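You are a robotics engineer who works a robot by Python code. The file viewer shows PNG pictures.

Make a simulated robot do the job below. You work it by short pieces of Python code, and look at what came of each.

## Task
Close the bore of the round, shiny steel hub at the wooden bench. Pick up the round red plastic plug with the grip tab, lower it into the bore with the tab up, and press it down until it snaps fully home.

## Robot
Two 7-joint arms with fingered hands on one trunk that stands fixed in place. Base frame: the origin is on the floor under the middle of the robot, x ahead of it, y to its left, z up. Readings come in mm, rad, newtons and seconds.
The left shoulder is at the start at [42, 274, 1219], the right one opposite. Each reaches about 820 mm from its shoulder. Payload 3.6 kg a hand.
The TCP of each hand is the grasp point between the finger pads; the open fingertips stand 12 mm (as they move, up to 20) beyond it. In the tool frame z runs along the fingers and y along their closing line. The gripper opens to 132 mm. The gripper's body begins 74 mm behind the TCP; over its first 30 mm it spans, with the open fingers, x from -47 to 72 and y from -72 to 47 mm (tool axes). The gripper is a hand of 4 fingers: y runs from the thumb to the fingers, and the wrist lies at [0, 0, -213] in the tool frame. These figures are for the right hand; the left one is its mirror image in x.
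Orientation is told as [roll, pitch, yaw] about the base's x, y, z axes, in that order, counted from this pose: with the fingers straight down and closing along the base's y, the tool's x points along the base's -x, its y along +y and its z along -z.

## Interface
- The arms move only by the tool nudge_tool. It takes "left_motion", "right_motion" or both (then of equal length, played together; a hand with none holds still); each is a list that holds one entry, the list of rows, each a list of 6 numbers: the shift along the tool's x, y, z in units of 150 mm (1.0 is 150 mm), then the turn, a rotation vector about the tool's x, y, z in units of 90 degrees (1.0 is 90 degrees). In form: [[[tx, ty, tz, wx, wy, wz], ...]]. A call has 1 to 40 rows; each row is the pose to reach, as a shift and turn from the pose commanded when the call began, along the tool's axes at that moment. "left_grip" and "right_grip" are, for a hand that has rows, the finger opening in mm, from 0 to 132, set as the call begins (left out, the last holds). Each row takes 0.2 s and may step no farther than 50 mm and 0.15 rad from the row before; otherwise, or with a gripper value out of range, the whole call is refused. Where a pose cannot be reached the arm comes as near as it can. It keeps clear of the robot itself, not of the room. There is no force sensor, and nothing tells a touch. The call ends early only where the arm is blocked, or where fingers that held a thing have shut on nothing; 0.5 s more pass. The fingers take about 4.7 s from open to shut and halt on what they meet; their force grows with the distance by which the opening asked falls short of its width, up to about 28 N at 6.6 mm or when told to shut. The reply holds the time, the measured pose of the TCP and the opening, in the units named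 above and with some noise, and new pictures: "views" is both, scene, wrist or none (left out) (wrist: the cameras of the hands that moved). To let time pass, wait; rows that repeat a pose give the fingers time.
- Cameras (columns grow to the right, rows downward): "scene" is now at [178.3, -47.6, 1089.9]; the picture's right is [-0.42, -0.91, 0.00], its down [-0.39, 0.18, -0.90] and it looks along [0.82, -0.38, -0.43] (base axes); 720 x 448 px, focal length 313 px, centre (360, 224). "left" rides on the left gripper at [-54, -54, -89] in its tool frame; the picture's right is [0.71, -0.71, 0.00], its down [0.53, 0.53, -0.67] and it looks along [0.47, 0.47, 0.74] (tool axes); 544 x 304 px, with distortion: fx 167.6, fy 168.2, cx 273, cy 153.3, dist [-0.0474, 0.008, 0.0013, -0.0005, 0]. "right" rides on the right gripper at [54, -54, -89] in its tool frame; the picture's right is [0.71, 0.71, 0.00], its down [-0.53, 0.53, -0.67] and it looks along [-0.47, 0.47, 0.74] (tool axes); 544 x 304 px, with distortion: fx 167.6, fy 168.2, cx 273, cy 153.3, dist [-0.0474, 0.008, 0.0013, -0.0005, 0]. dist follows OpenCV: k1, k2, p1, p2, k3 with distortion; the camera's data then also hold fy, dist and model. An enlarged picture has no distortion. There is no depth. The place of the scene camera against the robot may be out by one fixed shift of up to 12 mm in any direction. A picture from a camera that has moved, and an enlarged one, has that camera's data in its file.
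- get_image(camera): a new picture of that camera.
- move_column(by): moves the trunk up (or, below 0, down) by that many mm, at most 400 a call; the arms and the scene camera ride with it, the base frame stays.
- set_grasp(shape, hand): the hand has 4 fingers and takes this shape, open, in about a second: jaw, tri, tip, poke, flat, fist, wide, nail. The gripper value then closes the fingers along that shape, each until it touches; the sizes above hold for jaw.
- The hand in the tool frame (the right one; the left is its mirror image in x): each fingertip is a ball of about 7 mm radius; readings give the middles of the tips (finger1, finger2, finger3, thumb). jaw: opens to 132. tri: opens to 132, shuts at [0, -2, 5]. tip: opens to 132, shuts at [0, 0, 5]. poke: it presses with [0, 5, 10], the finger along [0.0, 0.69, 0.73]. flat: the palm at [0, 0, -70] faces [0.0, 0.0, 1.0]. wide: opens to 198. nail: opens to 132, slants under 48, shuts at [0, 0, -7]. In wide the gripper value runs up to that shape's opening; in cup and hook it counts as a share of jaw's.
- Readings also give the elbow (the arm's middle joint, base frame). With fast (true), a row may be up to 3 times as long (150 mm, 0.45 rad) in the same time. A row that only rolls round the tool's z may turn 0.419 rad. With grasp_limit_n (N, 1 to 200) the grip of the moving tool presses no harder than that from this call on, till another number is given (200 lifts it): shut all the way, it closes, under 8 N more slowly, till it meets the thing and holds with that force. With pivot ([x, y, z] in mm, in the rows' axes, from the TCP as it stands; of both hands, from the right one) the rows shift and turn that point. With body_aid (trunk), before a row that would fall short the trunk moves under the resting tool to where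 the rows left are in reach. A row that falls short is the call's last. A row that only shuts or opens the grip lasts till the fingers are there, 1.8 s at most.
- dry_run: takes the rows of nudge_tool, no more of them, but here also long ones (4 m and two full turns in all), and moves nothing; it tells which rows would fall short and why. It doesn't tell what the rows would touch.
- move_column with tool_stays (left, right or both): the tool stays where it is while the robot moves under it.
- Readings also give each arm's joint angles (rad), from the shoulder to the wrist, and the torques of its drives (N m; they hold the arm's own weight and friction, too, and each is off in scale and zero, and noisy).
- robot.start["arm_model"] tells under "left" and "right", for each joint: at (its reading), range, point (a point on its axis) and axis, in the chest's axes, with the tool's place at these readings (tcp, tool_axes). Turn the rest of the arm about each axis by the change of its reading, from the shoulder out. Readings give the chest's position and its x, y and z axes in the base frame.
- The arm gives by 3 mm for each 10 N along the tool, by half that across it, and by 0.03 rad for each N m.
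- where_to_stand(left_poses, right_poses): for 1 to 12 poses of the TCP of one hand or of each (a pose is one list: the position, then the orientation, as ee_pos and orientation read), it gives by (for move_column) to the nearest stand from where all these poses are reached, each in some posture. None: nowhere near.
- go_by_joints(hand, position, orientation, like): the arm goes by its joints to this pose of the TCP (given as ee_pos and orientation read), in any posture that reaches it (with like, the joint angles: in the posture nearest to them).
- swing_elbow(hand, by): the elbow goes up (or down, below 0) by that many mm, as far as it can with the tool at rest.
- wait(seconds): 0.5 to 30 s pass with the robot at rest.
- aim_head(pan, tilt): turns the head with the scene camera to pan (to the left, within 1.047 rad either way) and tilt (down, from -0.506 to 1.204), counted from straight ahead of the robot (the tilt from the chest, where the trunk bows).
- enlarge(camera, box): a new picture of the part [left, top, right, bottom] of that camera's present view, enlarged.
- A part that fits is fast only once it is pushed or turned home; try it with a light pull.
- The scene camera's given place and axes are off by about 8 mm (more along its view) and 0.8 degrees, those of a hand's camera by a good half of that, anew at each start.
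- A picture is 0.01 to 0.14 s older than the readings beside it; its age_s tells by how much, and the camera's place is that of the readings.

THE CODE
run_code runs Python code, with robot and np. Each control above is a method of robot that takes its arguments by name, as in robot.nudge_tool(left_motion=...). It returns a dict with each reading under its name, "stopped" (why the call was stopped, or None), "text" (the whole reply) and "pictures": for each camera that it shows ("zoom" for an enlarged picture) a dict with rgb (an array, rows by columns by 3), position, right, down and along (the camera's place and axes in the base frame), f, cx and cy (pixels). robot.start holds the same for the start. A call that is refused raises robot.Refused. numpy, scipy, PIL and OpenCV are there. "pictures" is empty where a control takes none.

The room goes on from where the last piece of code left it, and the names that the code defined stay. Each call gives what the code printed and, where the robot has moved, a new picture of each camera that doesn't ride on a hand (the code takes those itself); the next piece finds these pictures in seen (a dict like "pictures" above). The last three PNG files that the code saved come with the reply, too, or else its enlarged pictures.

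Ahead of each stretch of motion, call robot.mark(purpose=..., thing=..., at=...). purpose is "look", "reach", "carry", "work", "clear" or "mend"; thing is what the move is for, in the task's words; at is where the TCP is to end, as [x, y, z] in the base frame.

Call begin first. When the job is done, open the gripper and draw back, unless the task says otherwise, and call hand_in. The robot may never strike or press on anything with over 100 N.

Request:
begin()

```text
The code runs in /workdir/runs/start0.
time_s: 0.0
left_ee_pos: [352.8, 31.0, 1239.7]
left_orientation: [0.0, 0.001, -0.001]
left_gripper_width: 132.0
left_shape: jaw
left_fingertips: [[-73.0, -0.2, 6.0], [-0.3, 72.7, 5.2], [72.7, -0.4, 4.8], [0.5, -73.4, 5.3]]
left_joint angles: [1.976, 0.611, -1.054, 1.604, -1.091, 1.848, -0.026]
left_joint torques: [13.73, 4.24, 5.14, -1.61, 0.15, 0.04, 0.14]
left_elbow: [319.8, 304.0, 1365.3]
right_ee_pos: [355.7, -326.6, 1163.5]
right_orientation: [0.0, 0.002, 0.0]
right_gripper_width: 132.0
right_shape: jaw
right_fingertips: [[71.0, -0.3, 4.9], [0.0, 72.7, 5.8], [-72.1, -0.1, 5.0], [-0.8, -73.1, 4.5]]
right_joint angles: [1.216, 1.353, -0.555, 2.059, 1.93, -2.004, -0.492]
right_joint torques: [9.56, 6.38, 3.75, -2.6, -0.02, 0.03, -0.03]
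right_elbow: [211.3, -540.0, 1247.7]
trunk travel left (down, up): [-469.0, 207.0]
chest position: [4.5, -0.9, 1191.4]
chest axes: [[0.9999, 0.0, -0.017], [0.0, 1.0, 0.0], [0.017, 0.0, 0.9999]]
head pan, tilt: [-0.436, 0.44]
at 0 s; pictures: scene
```

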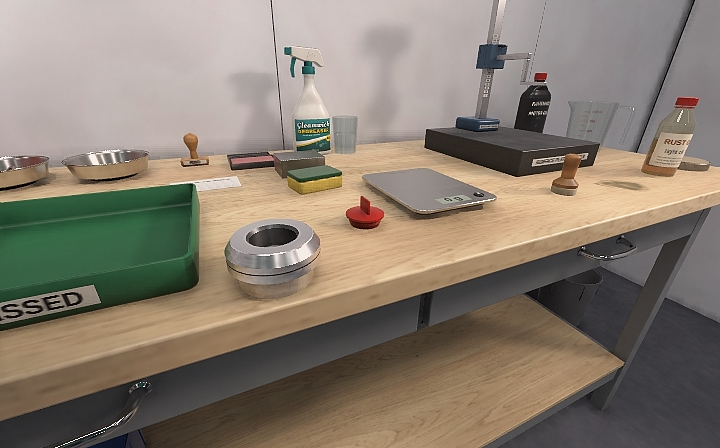

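```python
from PIL import Image
import json
print(robot.start.keys())
for k,v in robot.start.items():
    if k not in('pictures','text'): print(k,v)
p=robot.start['pictures']['scene']
print({k:v for k,v in p.items() if k!='rgb'})
z1=robot.enlarge(camera='scene',box=[325,180,405,240])
z2=robot.enlarge(camera='scene',box=[205,200,345,310])
for z in (z1,z2):
    print(z['text']); print({k:(v if k!='rgb' else v.shape) for k,v in z['pictures']['zoom'].items()})
Image.fromarray(z1['pictures']['zoom']['rgb']).save('z1.png')
Image.fromarray(z2['pictures']['zoom']['rgb']).save('z2.png')
r=robot.get_image(camera='right'); l=robot.get_image(camera='left')
Image.fromarray(np.vstack([r['pictures']['right']['rgb'],l['pictures']['left']['rgb']])).save('h.png')
```

```text
dict_keys(['stopped', 'text', 'time_s', 'left_ee_pos', 'left_orientation', 'left_gripper_width', 'left_shape', 'left_fingertips', 'left_joint angles', 'left_joint torques', 'left_elbow', 'right_ee_pos', 'right_orientation', 'right_gripper_width', 'right_shape', 'right_fingertips', 'right_joint angles', 'right_joint torques', 'right_elbow', 'trunk travel left (down, up)', 'chest position', 'chest axes', 'head pan, tilt', 'pictures', 'arm_model'])
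stopped None
time_s 0.0
left_ee_pos [352.8, 31.0, 1239.7]
left_orientation [0.0, 0.001, -0.001]
left_gripper_width 132.0
left_shape jaw
left_fingertips [[-73.0, -0.2, 6.0], [-0.3, 72.7, 5.2], [72.7, -0.4, 4.8], [0.5, -73.4, 5.3]]
left_joint angles [1.976, 0.611, -1.054, 1.604, -1.091, 1.848, -0.026]
left_joint torques [13.73, 4.24, 5.14, -1.61, 0.15, 0.04, 0.14]
left_elbow [319.8, 304.0, 1365.3]
right_ee_pos [355.7, -326.6, 1163.5]
right_orientation [0.0, 0.002, 0.0]
right_gripper_width 132.0
right_shape jaw
right_fingertips [[71.0, -0.3, 4.9], [0.0, 72.7, 5.8], [-72.1, -0.1, 5.0], [-0.8, -73.1, 4.5]]
right_joint angles [1.216, 1.353, -0.555, 2.059, 1.93, -2.004, -0.492]
right_joint torques [9.56, 6.38, 3.75, -2.6, -0.02, 0.03, -0.03]
right_elbow [211.3, -540.0, 1247.7]
trunk travel left (down, up) [-469.0, 207.0]
chest position [4.5, -0.9, 1191.4]
chest axes [[0.9999, 0.0, -0.017], [0.0, 1.0, 0.0], [0.017, 0.0, 0.9999]]
head pan, tilt [-0.436, 0.44]
arm_model {'left': {'at': [1.97536, 0.61139, -1.05418, 1.60378, -1.09135, 1.8483, -0.02705], 'range': [[-1.15192, 2.96706], [-0.40143, 2.56563], [-2.56563, 2.56563], [0.03491, 2.51327], [-2.86234, 2.86234], [-2.00713, 2.00713], [-3.00197, 3.00197]], 'point': [[19.0, 214.6, 1.5], [37.5, 274.4, 28.3], [119.3, 291.4, 70.3], [311.8, 303.3, 176.8], [339.3, 219.1, 215.5], [343.5, 30.8, 269.2], [344.5, 30.8, 214.2]], 'axis': [[0.0002, -0.9554, -0.2955], [-0.3943, -0.2716, 0.8779], [-0.8747, -0.182, -0.4491], [0.482, -0.2306, -0.8453], [-0.0214, 0.9614, -0.2744], [0.9995, 0.027, 0.0168], [-0.0168, 0.0002, 0.9999]], 'slides': [False, False, False, False, False, False, False], 'tcp': [347.1, 30.8, 56.4], 'tool_axes': [[-0.9999, -0.0001, -0.0168], [0.0, 1.0, -0.0002], [0.0168, -0.0002, -0.9999]]}, 'right': {'at': [1.2158, 1.35333, -0.55484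, 2.06001, 1.93086, -2.00364, -0.49183], 'range': [[-1.15192, 2.96706], [-0.40143, 2.56563], [-2.56563, 2.56563], [0.03491, 2.51327], [-2.86234, 2.86234], [-2.00713, 2.00713], [-3.00197, 3.00197]], 'point': [[19.0, -214.5, 1.5], [37.8, -278.7, 14.0], [81.2, -361.2, 22.8], [203.6, -540.8, 58.6], [264.3, -483.8, 107.6], [346.9, -327.1, 191.2], [347.8, -327.1, 136.2]], 'axis': [[-0.0002, -0.9553, 0.2956], [-0.3469, -0.2771, -0.896], [0.4637, -0.8811, 0.093], [-0.5102, -0.1797, 0.841], [0.4214, 0.8002, 0.4267], [0.8814, -0.4721, 0.0149], [0.0169, 0.0, -0.9999]], 'slides': [False, False, False, False, False, False, False], 'tcp': [350.5, -327.1, -21.7], 'tool_axes': [[-0.9999, -0.0002, -0.0169], [-0.0002, 1.0, 0.0], [0.0169, 0.0, -0.9999]]}}
{'position': array([ 178.3,  -47.6, 1089.9]), 'right': array([-4.232e-01, -9.060e-01,  3.000e-04]), 'down': array([-0.3872,  0.1805, -0.9042]), 'along': array([ 0.8192, -0.3828, -0.4272]), 'f': 313.3, 'cx': 360.0, 'cy': 224.0, 'age_s': 0.034}
7.47 times; it has an f, cx and cy of its own
{'position': array([ 178.3,  -47.6, 1089.9]), 'right': array([-4.232e-01, -9.060e-01,  3.000e-04]), 'down': array([-0.3872,  0.1805, -0.9042]), 'along': array([ 0.8192, -0.3828, -0.4272]), 'f': 2339.2, 'cx': 322.7, 'cy': 328.5, 'age_s': 0.034, 'rgb': (448, 720, 3)}
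4.07 times; it has an f, cx and cy of its own
{'position': array([ 178.3,  -47.6, 1089.9]), 'right': array([-4.232e-01, -9.060e-01,  3.000e-04]), 'down': array([-0.3872,  0.1805, -0.9042]), 'along': array([ 0.8192, -0.3828, -0.4272]), 'f': 1275.9, 'cx': 706.2, 'cy': 97.7, 'age_s': 0.034, 'rgb': (448, 720, 3)}
at 0 s; pictures: z1.png, z2.png, h.png
```

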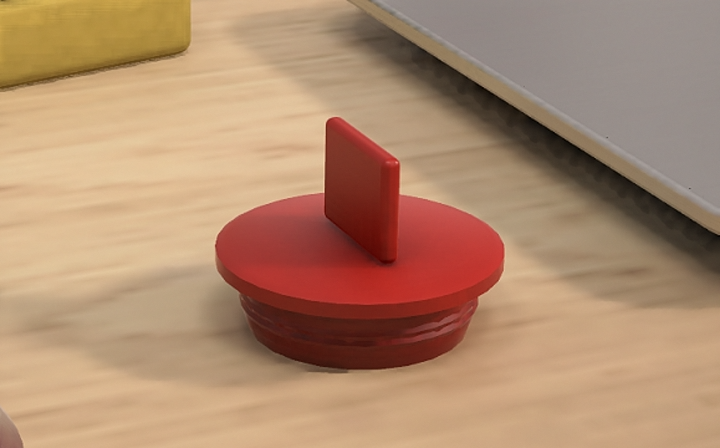

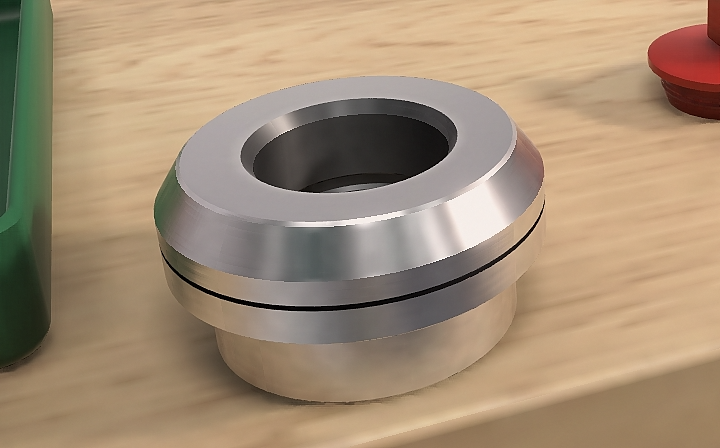

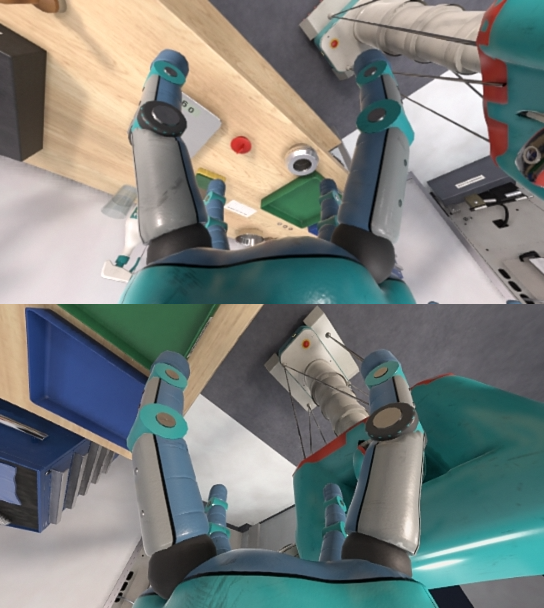

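```python
S0=robot.start['pictures']['scene']
Z1=z1['pictures']['zoom'];Z2=z2['pictures']['zoom']
R0=r['pictures']['right']
print({k:v for k,v in R0.items() if k!='rgb'})
z3=robot.enlarge(camera='right',box=[215,125,270,165]);Z3=z3['pictures']['zoom']
z4=robot.enlarge(camera='right',box=[265,135,335,185]);Z4=z4['pictures']['zoom']
for Z in (Z3,Z4): print({k:(v if k!='rgb' else v.shape) for k,v in Z.items()})
Image.fromarray(Z3['rgb']).save('z3.png');Image.fromarray(Z4['rgb']).save('z4.png')
```

```text
{'position': array([ 301.3, -381. , 1252.4]), 'right': array([-0.7072,  0.707 ,  0.0014]), 'down': array([0.5264, 0.5253, 0.6685]), 'along': array([ 0.4719,  0.4735, -0.7437]), 'f': 167.6, 'cx': 273.0, 'cy': 153.3, 'fy': 168.2, 'dist': array([-0.0474,  0.008 ,  0.0013, -0.0005,  0.    ]), 'model': 'radial', 'age_s': 0.034}
{'position': array([ 301.3, -381. , 1252.4]), 'right': array([-0.7072,  0.707 ,  0.0014]), 'down': array([0.5264, 0.5253, 0.6685]), 'along': array([ 0.4719,  0.4735, -0.7437]), 'f': 1281.5, 'cx': 506.8, 'cy': 217.5, 'age_s': 0.034, 'rgb': (307, 544, 3)}
{'position': array([ 301.3, -381. , 1252.4]), 'right': array([-0.7072,  0.707 ,  0.0014]), 'down': array([0.5264, 0.5253, 0.6685]), 'along': array([ 0.4719,  0.4735, -0.7437]), 'f': 1024.8, 'cx': 105.0, 'cy': 112.4, 'age_s': 0.034, 'rgb': (307, 544, 3)}
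at 0 s; pictures: z3.png, z4.png
```

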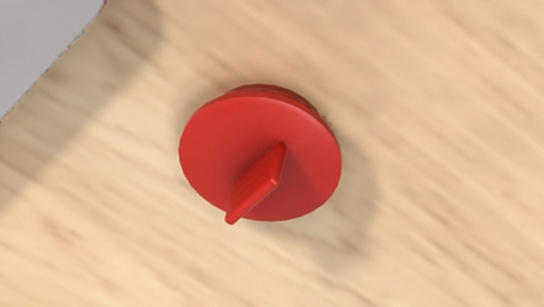

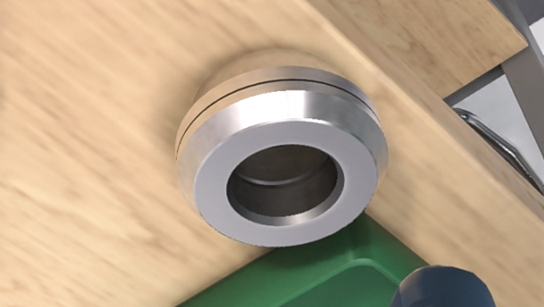

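```python
from scipy.spatial.transform import Rotation as Rot
from scipy.optimize import least_squares
import cv2
def ray(P,u,v):
    d=np.array(P['along'])+np.array(P['right'])*(u-P['cx'])/P['f']+np.array(P['down'])*(v-P['cy'])/P.get('fy',P['f'])
    return np.array(P['position'],float),d/np.linalg.norm(d)
def proj(P,X):
    X=np.atleast_2d(X)-P['position']
    z=X@P['along']
    return np.c_[P['cx']+P['f']*(X@P['right'])/z,P['cy']+P.get('fy',P['f'])*(X@P['down'])/z]
def tri(obs):
    A=np.zeros((3,3));b=np.zeros(3)
    rs=[ray(*o) for o in obs]
    for o,d in rs:
        M=np.eye(3)-np.outer(d,d);A+=M;b+=M@o
    X=np.linalg.solve(A,b)
    return X,[np.linalg.norm(np.cross(X-o,d)) for o,d in rs]
def onz(P,u,v,z):
    o,d=ray(P,u,v);return o+d*(z-o[2])/d[2]
np.set_printoptions(precision=2,suppress=True)
print('tab near top',tri([(Z1,391,160),(Z3,274,182)]))
print('tab far top',tri([(Z1,334,120),(Z3,229,221)]))
print('tab near base',tri([(Z1,389,261),(Z3,283,145)]))
print('plug disc',tri([(Z1,360,248),(Z3,260,158)]))
print('hub top',tri([(Z2,348,146),(Z4,285,184)]))
```

```text
tab near top (array([ 553.45, -238.44,  926.  ]), [np.float64(1.3277069610528058), np.float64(1.3277069610527186)])
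tab far top (array([ 578.66, -238.26,  925.72]), [np.float64(1.4088314352639582), np.float64(1.4088314352640685)])
tab near base (array([ 553.48, -238.01,  905.17]), [np.float64(0.9270829945596377), np.float64(0.9270829945596775)])
plug disc (array([ 566.49, -238.47,  902.34]), [np.float64(1.502229165735384), np.float64(1.502229165735311)])
hub top (array([478.52, -89.22, 936.54]), [np.float64(3.509101864554352), np.float64(3.5091018645543777)])
at 0 s; pictures: none, as the robot has not moved
```

```python
from scipy import ndimage as ndi
def circ(c,r,th): return np.c_[c[0]+r*np.cos(th),c[1]+r*np.sin(th),np.full(len(th),c[2])]
def fitc(P,pts,z):
    X=np.array([onz(P,u,v,z) for u,v in pts])
    s=least_squares(lambda p:np.hypot(X[:,0]-p[0],X[:,1]-p[1])-p[2],[X[:,0].mean(),X[:,1].mean(),25],loss='soft_l1',f_scale=0.3)
    return s.x,np.std(s.fun)
def overlay(P,curves,name=None,sc=2):
    im=cv2.resize(P['rgb'],None,fx=sc,fy=sc,interpolation=cv2.INTER_CUBIC).copy()
    for C in curves:
        for u,v in proj(P,C):
            if abs(u)<5000 and abs(v)<5000: cv2.circle(im,(int(round((u+.5)*sc-.5)),int(round((v+.5)*sc-.5))),1,(0,255,0),-1)
    if name: Image.fromarray(im).save(name)
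    return im
print('plug top S',fitc(Z1,[(216,248),(504,250),(360,305),(300,197),(420,198),(260,289),(460,290),(240,217),(480,219)],902.5))
print('plug top R',fitc(Z3,[(179,150),(341,166),(268,221),(250,96),(200,110),(320,122),(200,195),(320,205)],902.5))
print('hub top S',fitc(Z2,[(176,170),(517,130),(380,76),(320,223),(230,211),(450,197),(250,99),(470,90)],936.5))
print('hub chamf S',fitc(Z2,[(240,156),(458,133),(365,97),(330,193),(270,186),(420,174),(290,111)],936.5))
print('hub top R',fitc(Z4,[(194,188),(377,178),(285,121),(280,246),(220,143),(350,134),(345,225),(215,227)],936.5))
print('hub chamf R',fitc(Z4,[(226,190),(345,180),(288,144),(282,226)],936.5))
for z in (882,885,888):
    print(z,'plug bottom',fitc(Z1,[(254,336),(280,356),(320,367),(355,370),(400,366),(440,353),(462,337)],z))
    print(z,'hub bottom',fitc(Z2,[(219,355),(250,385),(300,400),(350,402),(420,389),(480,359),(514,320)],z))
R_DOWN=np.diag([-1.,1,-1])
def Rof(o): return Rot.from_euler('xyz',o).as_matrix()@R_DOWN
cmd={'p':np.array(robot.start['right_ee_pos'],float),'R':Rof(robot.start['right_orientation'])}
def rows_for(poses):
    out=[]
    for p,R in poses:
        t=cmd['R'].T@(np.array(p)-cmd['p'])/150
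        w=Rot.from_matrix(cmd['R'].T@R).as_rotvec()/(np.pi/2)
        out.append([float(x) for x in np.r_[t,w]])
    return out
def path(p1,R1,n,ctrl=None,ease=True):
    p0,R0_=cmd['p'],cmd['R'];w=Rot.from_matrix(R0_.T@R1).as_rotvec();out=[]
    pts=[p0]+[np.array(c,float) for c in (ctrl or [])]+[np.array(p1,float)]
    for i in range(1,n+1):
        s=i/n
        if ease: s=0.5-0.5*np.cos(np.pi*s)
        q=list(pts)
        while len(q)>1: q=[a*(1-s)+b*s for a,b in zip(q[:-1],q[1:])]
        out.append((q[0],R0_@Rot.from_rotvec(w*s).as_matrix()))
    return out
for yaw in (np.pi/4,0):
    Rg=Rof([0,0,yaw])
    ps=path([566,-238,985],Rg,14)+[([566,-238,916],Rg),([566,-238,1000],Rg),([478,-89,1000],Rg),([478,-89,935],Rg)]
    print(robot.dry_run(right_motion=[rows_for(ps)])['text'])
```

```text
plug top S (array([ 570.1 , -238.93,   28.98]), np.float64(0.11902765424153929))
plug top R (array([ 565.84, -238.87,   28.46]), np.float64(0.155952281751333))
hub top S (array([487.64, -88.86,  42.22]), np.float64(0.9452753554373077))
hub chamf S (array([487.57, -89.26,  27.69]), np.float64(0.24824423628123135))
hub top R (array([476.78, -92.18,  40.04]), np.float64(0.38218295207919195))
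hub chamf R (array([476.55, -92.02,  26.18]), np.float64(0.00988058005021863))
882 plug bottom (array([ 576.78, -241.72,   22.55]), np.float64(0.15126180303485295))
882 hub bottom (array([490.84, -89.21,  41.62]), np.float64(0.12780062156992))
885 plug bottom (array([ 571.03, -238.92,   22.22]), np.float64(0.14907337637299992))
885 hub bottom (array([486.33, -88.61,  41.02]), np.float64(0.12595515814519534))
888 plug bottom (array([ 565.28, -236.12,   21.9 ]), np.float64(0.14688532066192095))
888 hub bottom (array([481.82, -88.01,  40.42]), np.float64(0.12410977609288704))
every row is in reach
right fingertips at the last pose, as now bent (base frame): [[426.0, -140.0, 930.0], [426.0, -39.0, 930.0], [528.0, -39.0, 930.0], [529.0, -141.0, 930.0]]
every row is in reach
right fingertips at the last pose, as now bent (base frame): [[405.0, -89.0, 930.0], [477.0, -17.0, 930.0], [549.0, -89.0, 930.0], [477.0, -162.0, 930.0]]
at 0 s; pictures: scene
```

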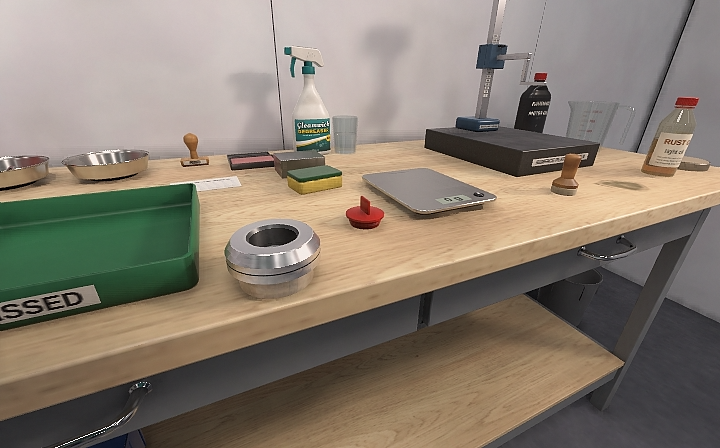

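```python
log=[]
def show(m):
    for k in ('stopped','time_s','right_ee_pos','right_orientation','right_gripper_width','right_fingertips','right_joint angles','right_joint torques','chest position'):
        print(k,m.get(k))
def go(poses,**kw):
    m=robot.nudge_tool(right_motion=[rows_for(poses)],**kw)
    cmd['p'],cmd['R']=np.array(poses[-1][0],float),poses[-1][1]
    log.append(m);show(m);return m
# open fingertips, for calibrating the hand camera
tips0=np.array(robot.start['right_fingertips'])
OPEN=[robot.enlarge(camera='right',box=b) for b in ([130,35,210,80],[330,35,410,80],[185,165,245,200],[300,165,360,200])]
Rg=Rof([0,0,np.pi/4])
robot.mark(purpose='reach',thing='red plastic plug',at=[566,-238,972])
m=go(path([566,-238,972],Rg,15,ctrl=[[550,-245,1090]]),right_grip=44,views='wrist')
R1=m['pictures']['right']
Image.fromarray(cv2.resize(R1['rgb'],None,fx=2,fy=2,interpolation=cv2.INTER_CUBIC)).save('r1.png')
```

```text
stopped None
time_s 4.1
right_ee_pos [564.5, -238.2, 971.8]
right_orientation [0.002, 0.004, 0.786]
right_gripper_width 43.9
right_fingertips [[28.8, -0.5, 4.6], [0.2, 29.4, 4.7], [-29.2, 0.2, 4.7], [0.8, -29.6, 5.1]]
right_joint angles [1.36, 0.777, -1.185, 1.237, 1.513, -1.569, -1.635]
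right_joint torques [16.36, 7.09, 4.84, -0.39, 0.03, -0.07, 0.0]
chest position [4.7, -0.9, 1191.1]
at 4 s; pictures: scene, r1.png
```

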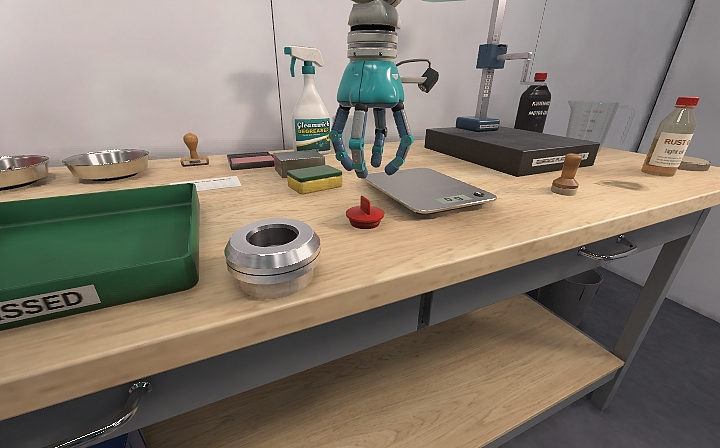

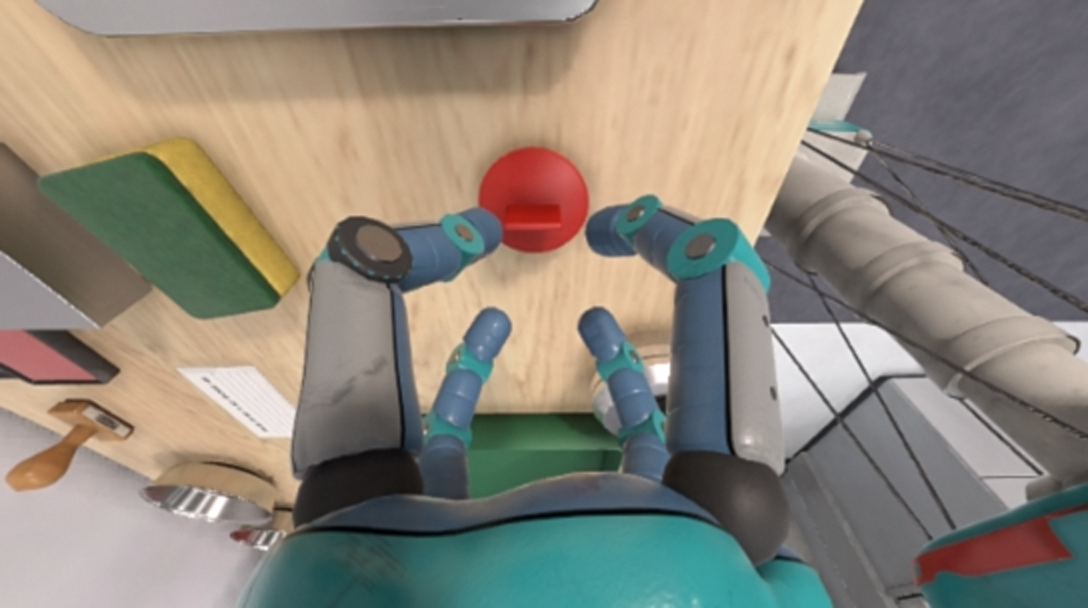

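```python
def zoom(cam,box,name=None):
    z=robot.enlarge(camera=cam,box=box);P=z['pictures']['zoom'];P['m']={k:v for k,v in z.items() if k!='pictures'}
    if name: Image.fromarray(P['rgb']).save(name)
    print({k:(v if k!='rgb' else v.shape) for k,v in P.items() if k!='m'})
    return P
A1=zoom('right',[212,68,322,130])
A2=zoom('right',[193,95,353,185])
Image.fromarray(cv2.resize(np.vstack([A1['rgb'],A2['rgb']]),None,fx=2,fy=2,interpolation=cv2.INTER_CUBIC)).save('a.png')
A3=zoom('scene',[290,135,450,235],'a3.png')
print(A1['m'].keys())
```

```text
{'position': array([ 565.1, -313.8, 1062.3]), 'right': array([-1., -0.,  0.]), 'down': array([0.  , 0.74, 0.67]), 'along': array([-0.  ,  0.67, -0.74]), 'f': 810.6, 'cx': 301.5, 'cy': 419.6, 'age_s': 0.042, 'rgb': (307, 544, 3)}
{'position': array([ 565.1, -313.8, 1062.3]), 'right': array([-1., -0.,  0.]), 'down': array([0.  , 0.74, 0.67]), 'along': array([-0.  ,  0.67, -0.74]), 'f': 560.1, 'cx': 271.6, 'cy': 199.0, 'age_s': 0.042, 'rgb': (307, 544, 3)}
{'position': array([ 178.5,  -47.6, 1089.6]), 'right': array([-0.42, -0.91,  0.  ]), 'down': array([-0.39,  0.18, -0.9 ]), 'along': array([ 0.82, -0.38, -0.43]), 'f': 1403.5, 'cx': 315.2, 'cy': 398.7, 'age_s': 0.041, 'rgb': (448, 720, 3)}
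dict_keys(['stopped', 'text', '4.84 times; it has an f, cx and cy of its own'])
at 4 s; pictures: a.png, a3.png
```

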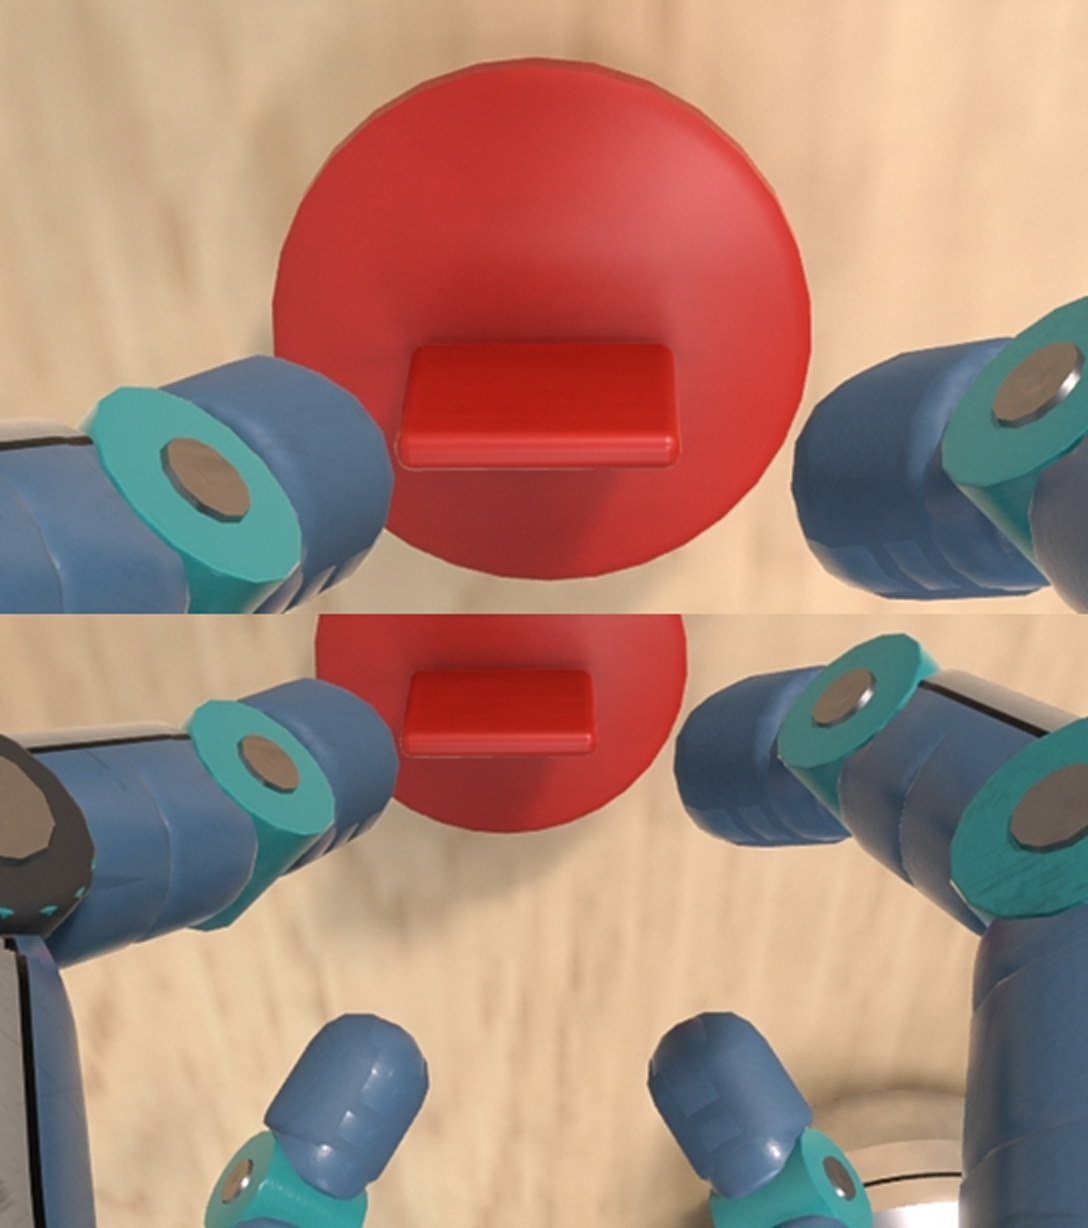

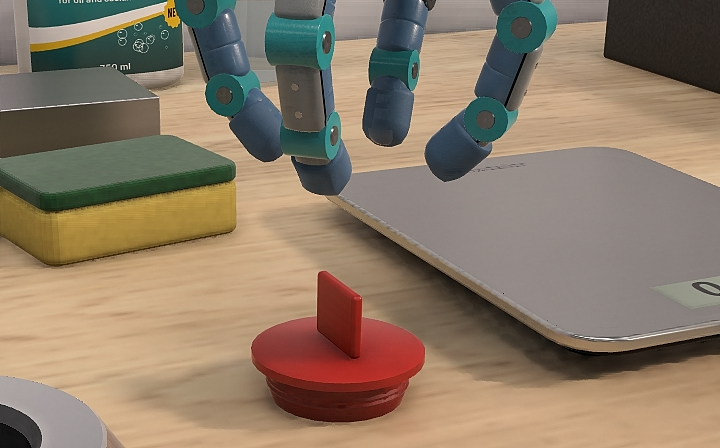

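```python
def tipsW(m):
    R=Rof(m['right_orientation']);return np.array(m['right_ee_pos'])+np.array(m['right_fingertips'])@R.T
def sph(P,c,r,n=40):
    d=c-P['position'];d/=np.linalg.norm(d);a=np.cross(d,[0,0,1.]);a/=np.linalg.norm(a);b=np.cross(d,a)
    t=np.linspace(0,2*np.pi,n);return c+r*(np.outer(np.cos(t),a)+np.outer(np.sin(t),b))
m1=m
T=tipsW(m);print(T)
pts=np.array([(273,320),(811,325),(545,580),(535,67),(340,152),(745,158),(730,503),(420,550),(660,553),(290,235),(795,245),(430,88),(650,88)])/2
for z in (901,903,905): print(z,fitc(A1,pts,z), fitc(Z3,[(179,150),(341,166),(268,221),(250,96),(200,110),(320,122),(200,195),(320,205)],z))
print('tab top', onz(A1,398/2,452/2,925),onz(A1,680/2,450/2,925))
print('tab base', onz(A1,418/2,345/2,903),onz(A1,670/2,343/2,903))
th=np.linspace(0,2*np.pi,60)
overlay(A2,[sph(A2,t,7) for t in T],'o1.png');overlay(A3,[sph(A3,t,7) for t in T],'o2.png')
```

```text
[[ 544.48 -258.94  967.31]
 [ 543.54 -217.57  967.16]
 [ 584.97 -217.41  966.98]
 [ 584.86 -259.69  966.64]]
901 (array([ 570.83, -238.09,   28.09]), np.float64(0.22642584227173687)) (array([ 566.97, -238.26,   28.59]), np.float64(0.15662313224254637))
903 (array([ 570.76, -239.03,   27.74]), np.float64(0.22359612874334553)) (array([ 565.46, -239.07,   28.42]), np.float64(0.15572867480046762))
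905 (array([ 570.69, -239.97,   27.39]), np.float64(0.22076679246086334)) (array([ 563.95, -239.88,   28.26]), np.float64(0.154834295936373))
tab top [ 583.78 -239.34  925.  ] [ 557.36 -239.5   925.  ]
tab base [ 583.67 -239.67  903.  ] [ 557.55 -239.85  903.  ]
at 4 s; pictures: o1.png, o2.png
```

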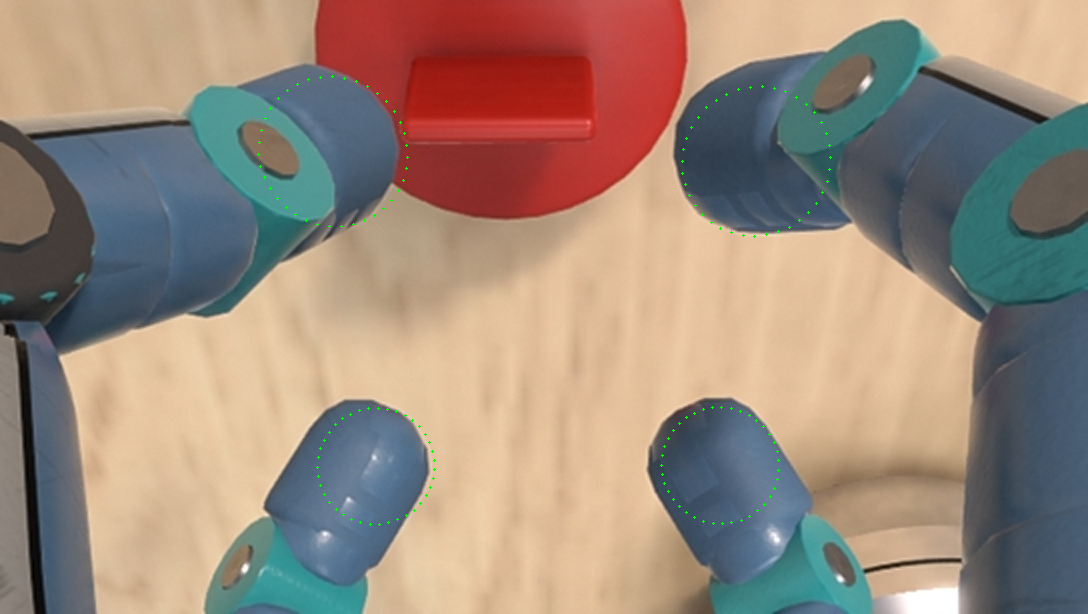

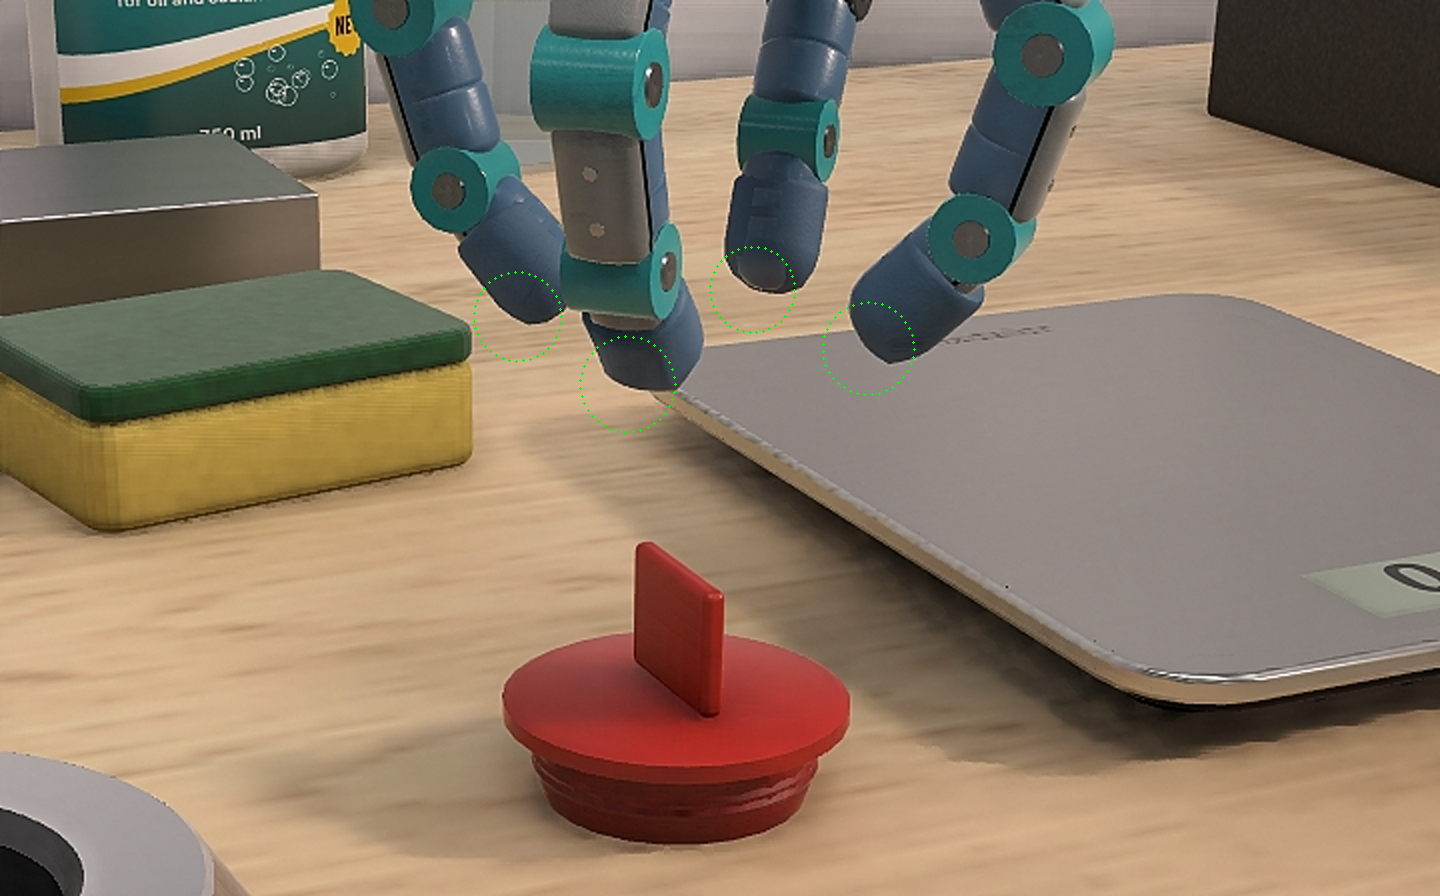

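```python
def corr(P,e):
    Q=dict(P);B=np.c_[P['right'],P['down'],P['along']]
    Q['position']=P['position']+B@e[:3]
    B2=B@Rot.from_rotvec(e[3:6]).as_matrix()
    Q['right'],Q['down'],Q['along']=B2.T
    return Q
OBS=[ # cam kind, picture, feature, points
('s',Z1,'plug',[(216,248),(504,250),(360,305),(300,197),(420,198),(260,289),(460,290),(240,217),(480,219)],0.3),
('h0',Z3,'plug',[(179,150),(341,166),(268,221),(250,96),(200,110),(320,122),(200,195),(320,205)],0.4),
('h1',A1,'plug',pts,0.3),
('s',Z2,'ch',[(240,156),(458,133),(365,97),(330,193),(270,186),(420,174),(290,111)],0.4),
('h0',Z4,'ch',[(226,190),(345,180),(288,144),(282,226)],0.4),
('s',Z2,'top',[(176,170),(517,130),(380,76),(320,223),(230,211),(450,197),(250,99),(470,90)],0.9),
('h0',Z4,'top',[(194,188),(377,178),(285,121),(280,246),(220,143),(350,134),(345,225),(215,227)],0.5),
('s',Z1,'pb',[(254,336),(280,356),(320,367),(355,370),(400,366),(440,353),(462,337)],0.4),
('s',Z2,'hb',[(219,355),(250,385),(300,400),(350,402),(420,389),(480,359),(514,320)],0.4)]
Tn=np.array(m1['right_ee_pos'])+np.array([[29,0,5],[0,29,5],[-29,0,5],[0,-29,5.]])@Rof(m1['right_orientation']).T
PTS=[('h1',A2,Tn,np.array([(756,148),(713,461),(364,463),(318,148)])/2,2.0),
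     ('s',A3,Tn,np.array([(898,312),(650,337),(530,277),(774,245)])/2,2.0)]
def cams(x): return {'s':x[0:6],'h1':x[6:12],'h0':x[6:12]+x[12:18]}
def feats(x):
    g=x[18:]
    return {'plug':(g[0],g[1],g[2],g[3]),'ch':(g[4],g[5],g[6],g[7]),'top':(g[4],g[5],g[6],g[8]),'pb':(g[0],g[1],g[9],g[10]),'hb':(g[4],g[5],g[9],g[11])}
def res(x):
    C=cams(x);F=feats(x);r=[x[0:3]/7,x[3:6]/0.01,x[6:9]/3,x[9:12]/0.005,x[12:15]/0.5,x[15:18]/0.002]
    for k,P,f,ps,s in OBS:
        Q=corr(P,C[k]);cx,cy,cz,cr=F[f]
        X=np.array([onz(Q,u,v,cz) for u,v in ps]);r.append((np.hypot(X[:,0]-cx,X[:,1]-cy)-cr)/s)
    for k,P,X,uv,s in PTS: r.append(((proj(corr(P,C[k]),X)-uv)/s).ravel())
    return np.concatenate(r)
x0=np.r_[np.zeros(18),570,-237,898,28,480,-90,933,27,41,880,22,41]
s=least_squares(res,x0,x_scale='jac');xs=s.x
sd=np.sqrt(np.diag(np.linalg.inv(s.jac.T@s.jac)))
np.set_printoptions(precision=4)
print(xs[:6],xs[6:12],xs[12:18]);np.set_printoptions(precision=2);print(xs[18:]);print(sd[18:]);print(2*s.cost,len(s.fun))
C=cams(xs)
print('tab near top',tri([(corr(Z1,C['s']),391,160),(corr(Z3,C['h0']),274,182),(corr(A1,C['h1']),668/2,452/2)]))
print('tab far top',tri([(corr(Z1,C['s']),334,120),(corr(Z3,C['h0']),229,221),(corr(A1,C['h1']),410/2,454/2)]))
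```

```text
[-0.3992  8.375   6.3724  0.0057 -0.0054 -0.0126] [0.7137 0.5696 1.9106 0.0005 0.001  0.0045] [-0.1342  0.0995  0.3022 -0.0012 -0.0009  0.0002]
[ 569.82 -235.13  896.97   28.7   480.2   -86.75  932.07   26.73   40.66
  880.38   22.47   38.93]
[0.31 0.31 0.42 0.12 0.66 0.76 0.46 0.16 0.2  0.55 0.39 0.46]
70.25356159358843 105
tab near top (array([ 557.09, -235.39,  919.62]), [np.float64(0.10052260177576122), np.float64(0.16690478578566667), np.float64(0.16288513803712784)])
tab far top (array([ 582.3 , -235.21,  919.4 ]), [np.float64(0.1734511677454371), np.float64(0.2321029064672123), np.float64(0.13099075558906617)])
at 4 s; pictures: none, as the robot has not moved
```

```python
robot.mark(purpose='reach',thing='red plastic plug',at=[570,-235,911])
m=go(path([571.0,-235.1,911.2],Rg,7,ctrl=[[571,-235.1,955]]),right_grip=26)
m2=m
B1=zoom('right',[193,85,353,175]);B2=zoom('scene',[315,170,415,235],'b2.png')
Image.fromarray(cv2.resize(B1['rgb'],None,fx=2,fy=2,interpolation=cv2.INTER_CUBIC)).save('b1.png')
```

```text
stopped None
time_s 5.8
right_ee_pos [570.5, -235.2, 910.6]
right_orientation [0.002, 0.005, 0.786]
right_gripper_width 25.8
right_fingertips [[18.5, -0.2, 4.7], [0.7, 19.2, 5.0], [-19.9, 0.1, 4.4], [-0.4, -20.3, 4.9]]
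right_joint angles [1.279, 0.705, -1.211, 1.155, 1.45, -1.477, -1.67]
right_joint torques [15.77, 6.68, 4.29, 0.47, -0.08, 0.09, 0.07]
chest position [4.8, -0.9, 1191.1]
{'position': array([ 570.4, -309.3, 1002.1]), 'right': array([-1.  , -0.  ,  0.01]), 'down': array([0.  , 0.75, 0.67]), 'along': array([-0.01,  0.67, -0.75]), 'f': 558.9, 'cx': 271.6, 'cy': 232.9, 'age_s': 0.021, 'rgb': (307, 544, 3)}
{'position': array([ 178.5,  -47.6, 1089.6]), 'right': array([-0.42, -0.91,  0.  ]), 'down': array([-0.39,  0.18, -0.9 ]), 'along': array([ 0.82, -0.38, -0.43]), 'f': 2159.2, 'cx': 325.5, 'cy': 372.2, 'age_s': 0.021, 'rgb': (448, 720, 3)}
at 6 s; pictures: scene, b2.png, b1.png
```

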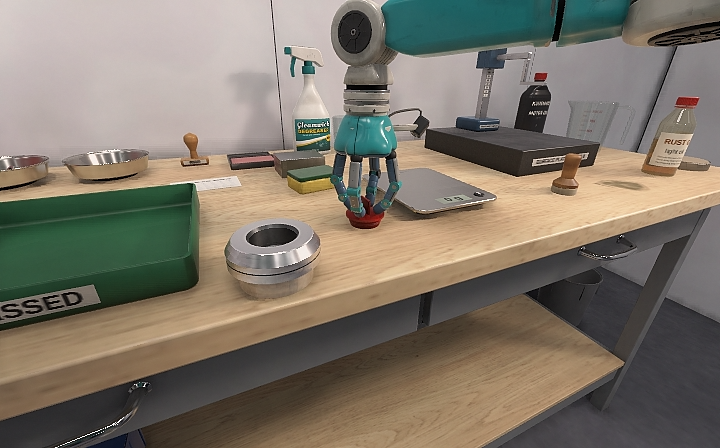

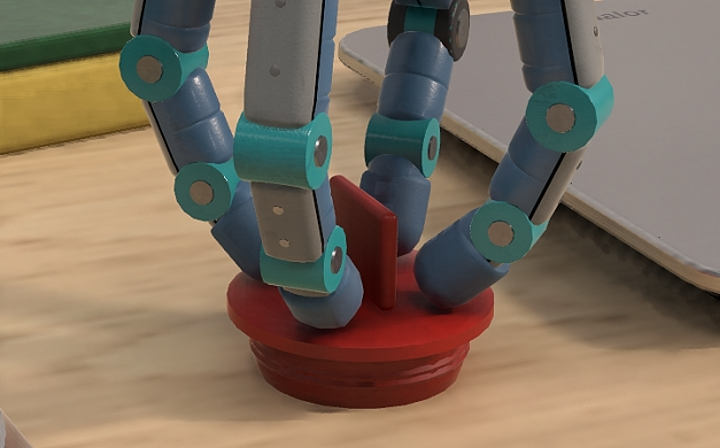

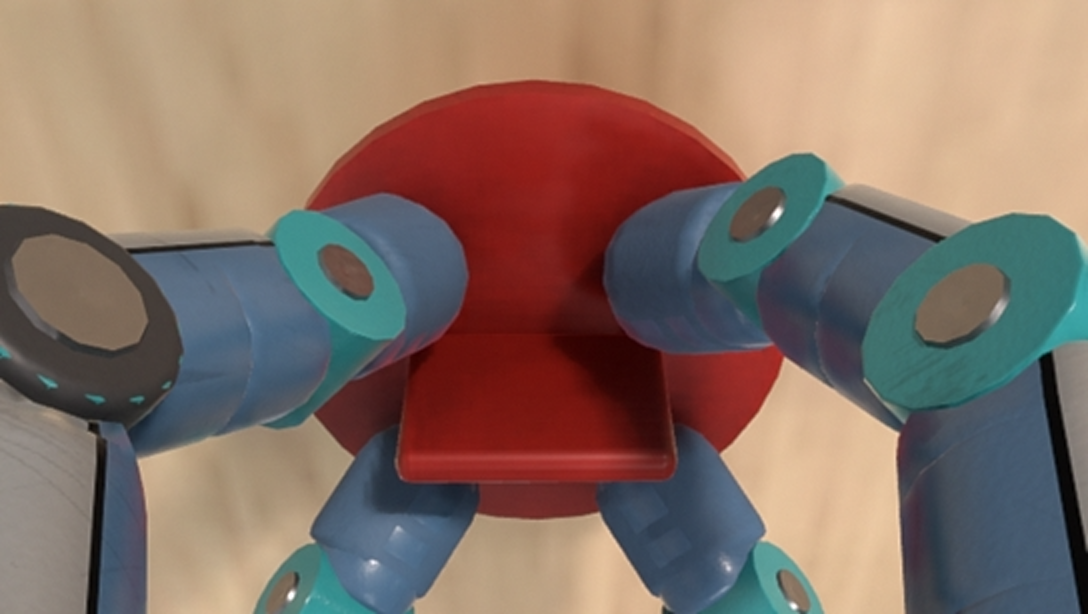

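```python
robot.mark(purpose='reach',thing='red plastic plug',at=[570,-235,911])
m=go([(cmd['p'],Rg)],right_grip=0)
m3=m
B3=zoom('right',[193,85,353,175]);B4=zoom('scene',[315,170,415,235],'b2.png')
Image.fromarray(cv2.resize(B3['rgb'],None,fx=2,fy=2,interpolation=cv2.INTER_CUBIC)).save('b1.png')
```

```text
stopped None
time_s 7.5
right_ee_pos [570.6, -235.2, 911.1]
right_orientation [0.002, 0.004, 0.786]
right_gripper_width 6.5
right_fingertips [[8.1, -0.4, 3.2], [0.5, 8.1, 5.1], [-7.6, -0.8, 4.1], [1.0, -6.3, 4.4]]
right_joint angles [1.281, 0.705, -1.211, 1.155, 1.45, -1.477, -1.669]
right_joint torques [16.17, 6.06, 4.25, -0.28, -0.02, 0.04, -0.01]
chest position [4.8, -0.9, 1191.1]
{'position': array([ 570.4, -309.4, 1002.6]), 'right': array([-1., -0.,  0.]), 'down': array([0.  , 0.75, 0.67]), 'along': array([-0.  ,  0.67, -0.74]), 'f': 558.9, 'cx': 271.6, 'cy': 232.9, 'age_s': 0.024, 'rgb': (307, 544, 3)}
{'position': array([ 178.5,  -47.6, 1089.6]), 'right': array([-0.42, -0.91,  0.  ]), 'down': array([-0.39,  0.18, -0.9 ]), 'along': array([ 0.82, -0.38, -0.43]), 'f': 2159.2, 'cx': 325.5, 'cy': 372.2, 'age_s': 0.024, 'rgb': (448, 720, 3)}
at 8 s; pictures: scene, b2.png, b1.png
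```

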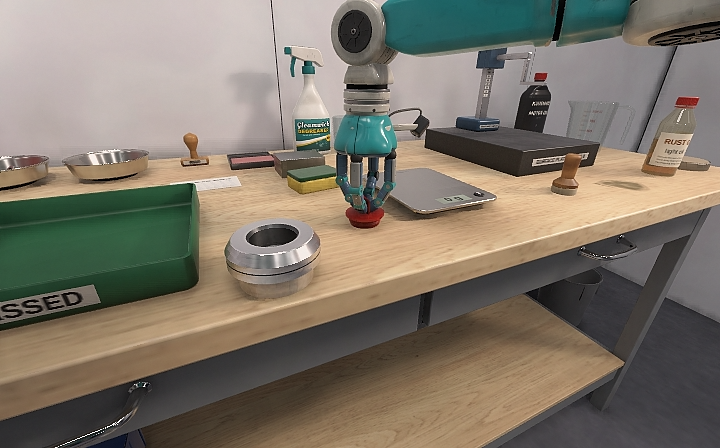

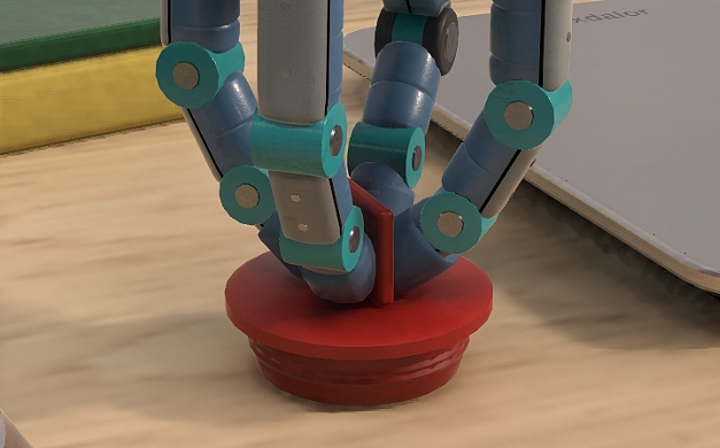

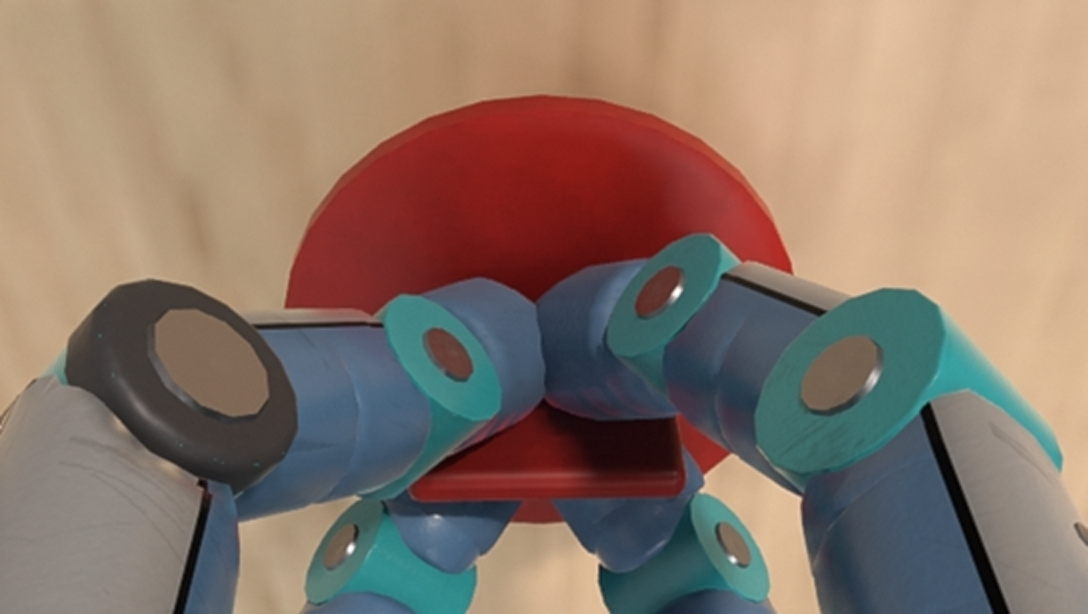

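```python
robot.mark(purpose='carry',thing='red plastic plug',at=[480,-87,980])
ps=path([481.0,-87.0,980],Rg,14,ctrl=[[571,-235.1,1000],[510,-135,1005]])
print(np.array([p for p,_ in ps]))
m=go(ps)
m4=m
C1=zoom('right',[183,55,363,157]);C2=zoom('scene',[200,150,350,290],'c2.png')
Image.fromarray(cv2.resize(C1['rgb'],None,fx=2,fy=2,interpolation=cv2.INTER_CUBIC)).save('c1.png')
```

```text
[[ 570.97 -235.05  914.5 ]
 [ 570.56 -234.38  923.78]
 [ 568.94 -231.72  937.34]
 [ 565.13 -225.47  952.8 ]
 [ 558.45 -214.49  967.68]
 [ 548.81 -198.66  979.93]
 [ 536.88 -179.05  988.27]
 [ 523.86 -157.66  992.39]
 [ 511.21 -136.83  992.8 ]
 [ 500.16 -118.63  990.57]
 [ 491.51 -104.37  987.04]
 [ 485.53  -94.49  983.49]
 [ 482.11  -88.83  980.93]
 [ 481.    -87.    980.  ]]
stopped None
time_s 10.8
right_ee_pos [480.3, -87.1, 979.2]
right_orientation [0.002, 0.004, 0.786]
right_gripper_width 6.5
right_fingertips [[8.1, -0.4, 3.2], [0.0, 7.8, 3.7], [-7.6, -0.8, 4.1], [1.0, -6.3, 4.4]]
right_joint angles [1.424, 0.578, -1.196, 1.515, 1.501, -1.611, -1.154]
right_joint torques [15.5, 4.98, 4.58, -0.69, -0.06, 0.1, -0.02]
chest position [4.9, 0.9, 1190.4]
{'position': array([ 479.9, -161.5, 1071.1]), 'right': array([-1., -0.,  0.]), 'down': array([0.  , 0.74, 0.67]), 'along': array([-0.  ,  0.67, -0.74]), 'f': 491.2, 'cx': 271.5, 'cy': 296.4, 'age_s': 0.014, 'rgb': (307, 544, 3)}
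{'position': array([ 178.5,  -47.6, 1088. ]), 'right': array([-0.42, -0.91,  0.  ]), 'down': array([-0.39,  0.18, -0.9 ]), 'along': array([ 0.82, -0.38, -0.43]), 'f': 1002.5, 'cx': 632.0, 'cy': 236.8, 'age_s': 0.046, 'rgb': (448, 720, 3)}
at 11 s; pictures: scene, c2.png, c1.png
```

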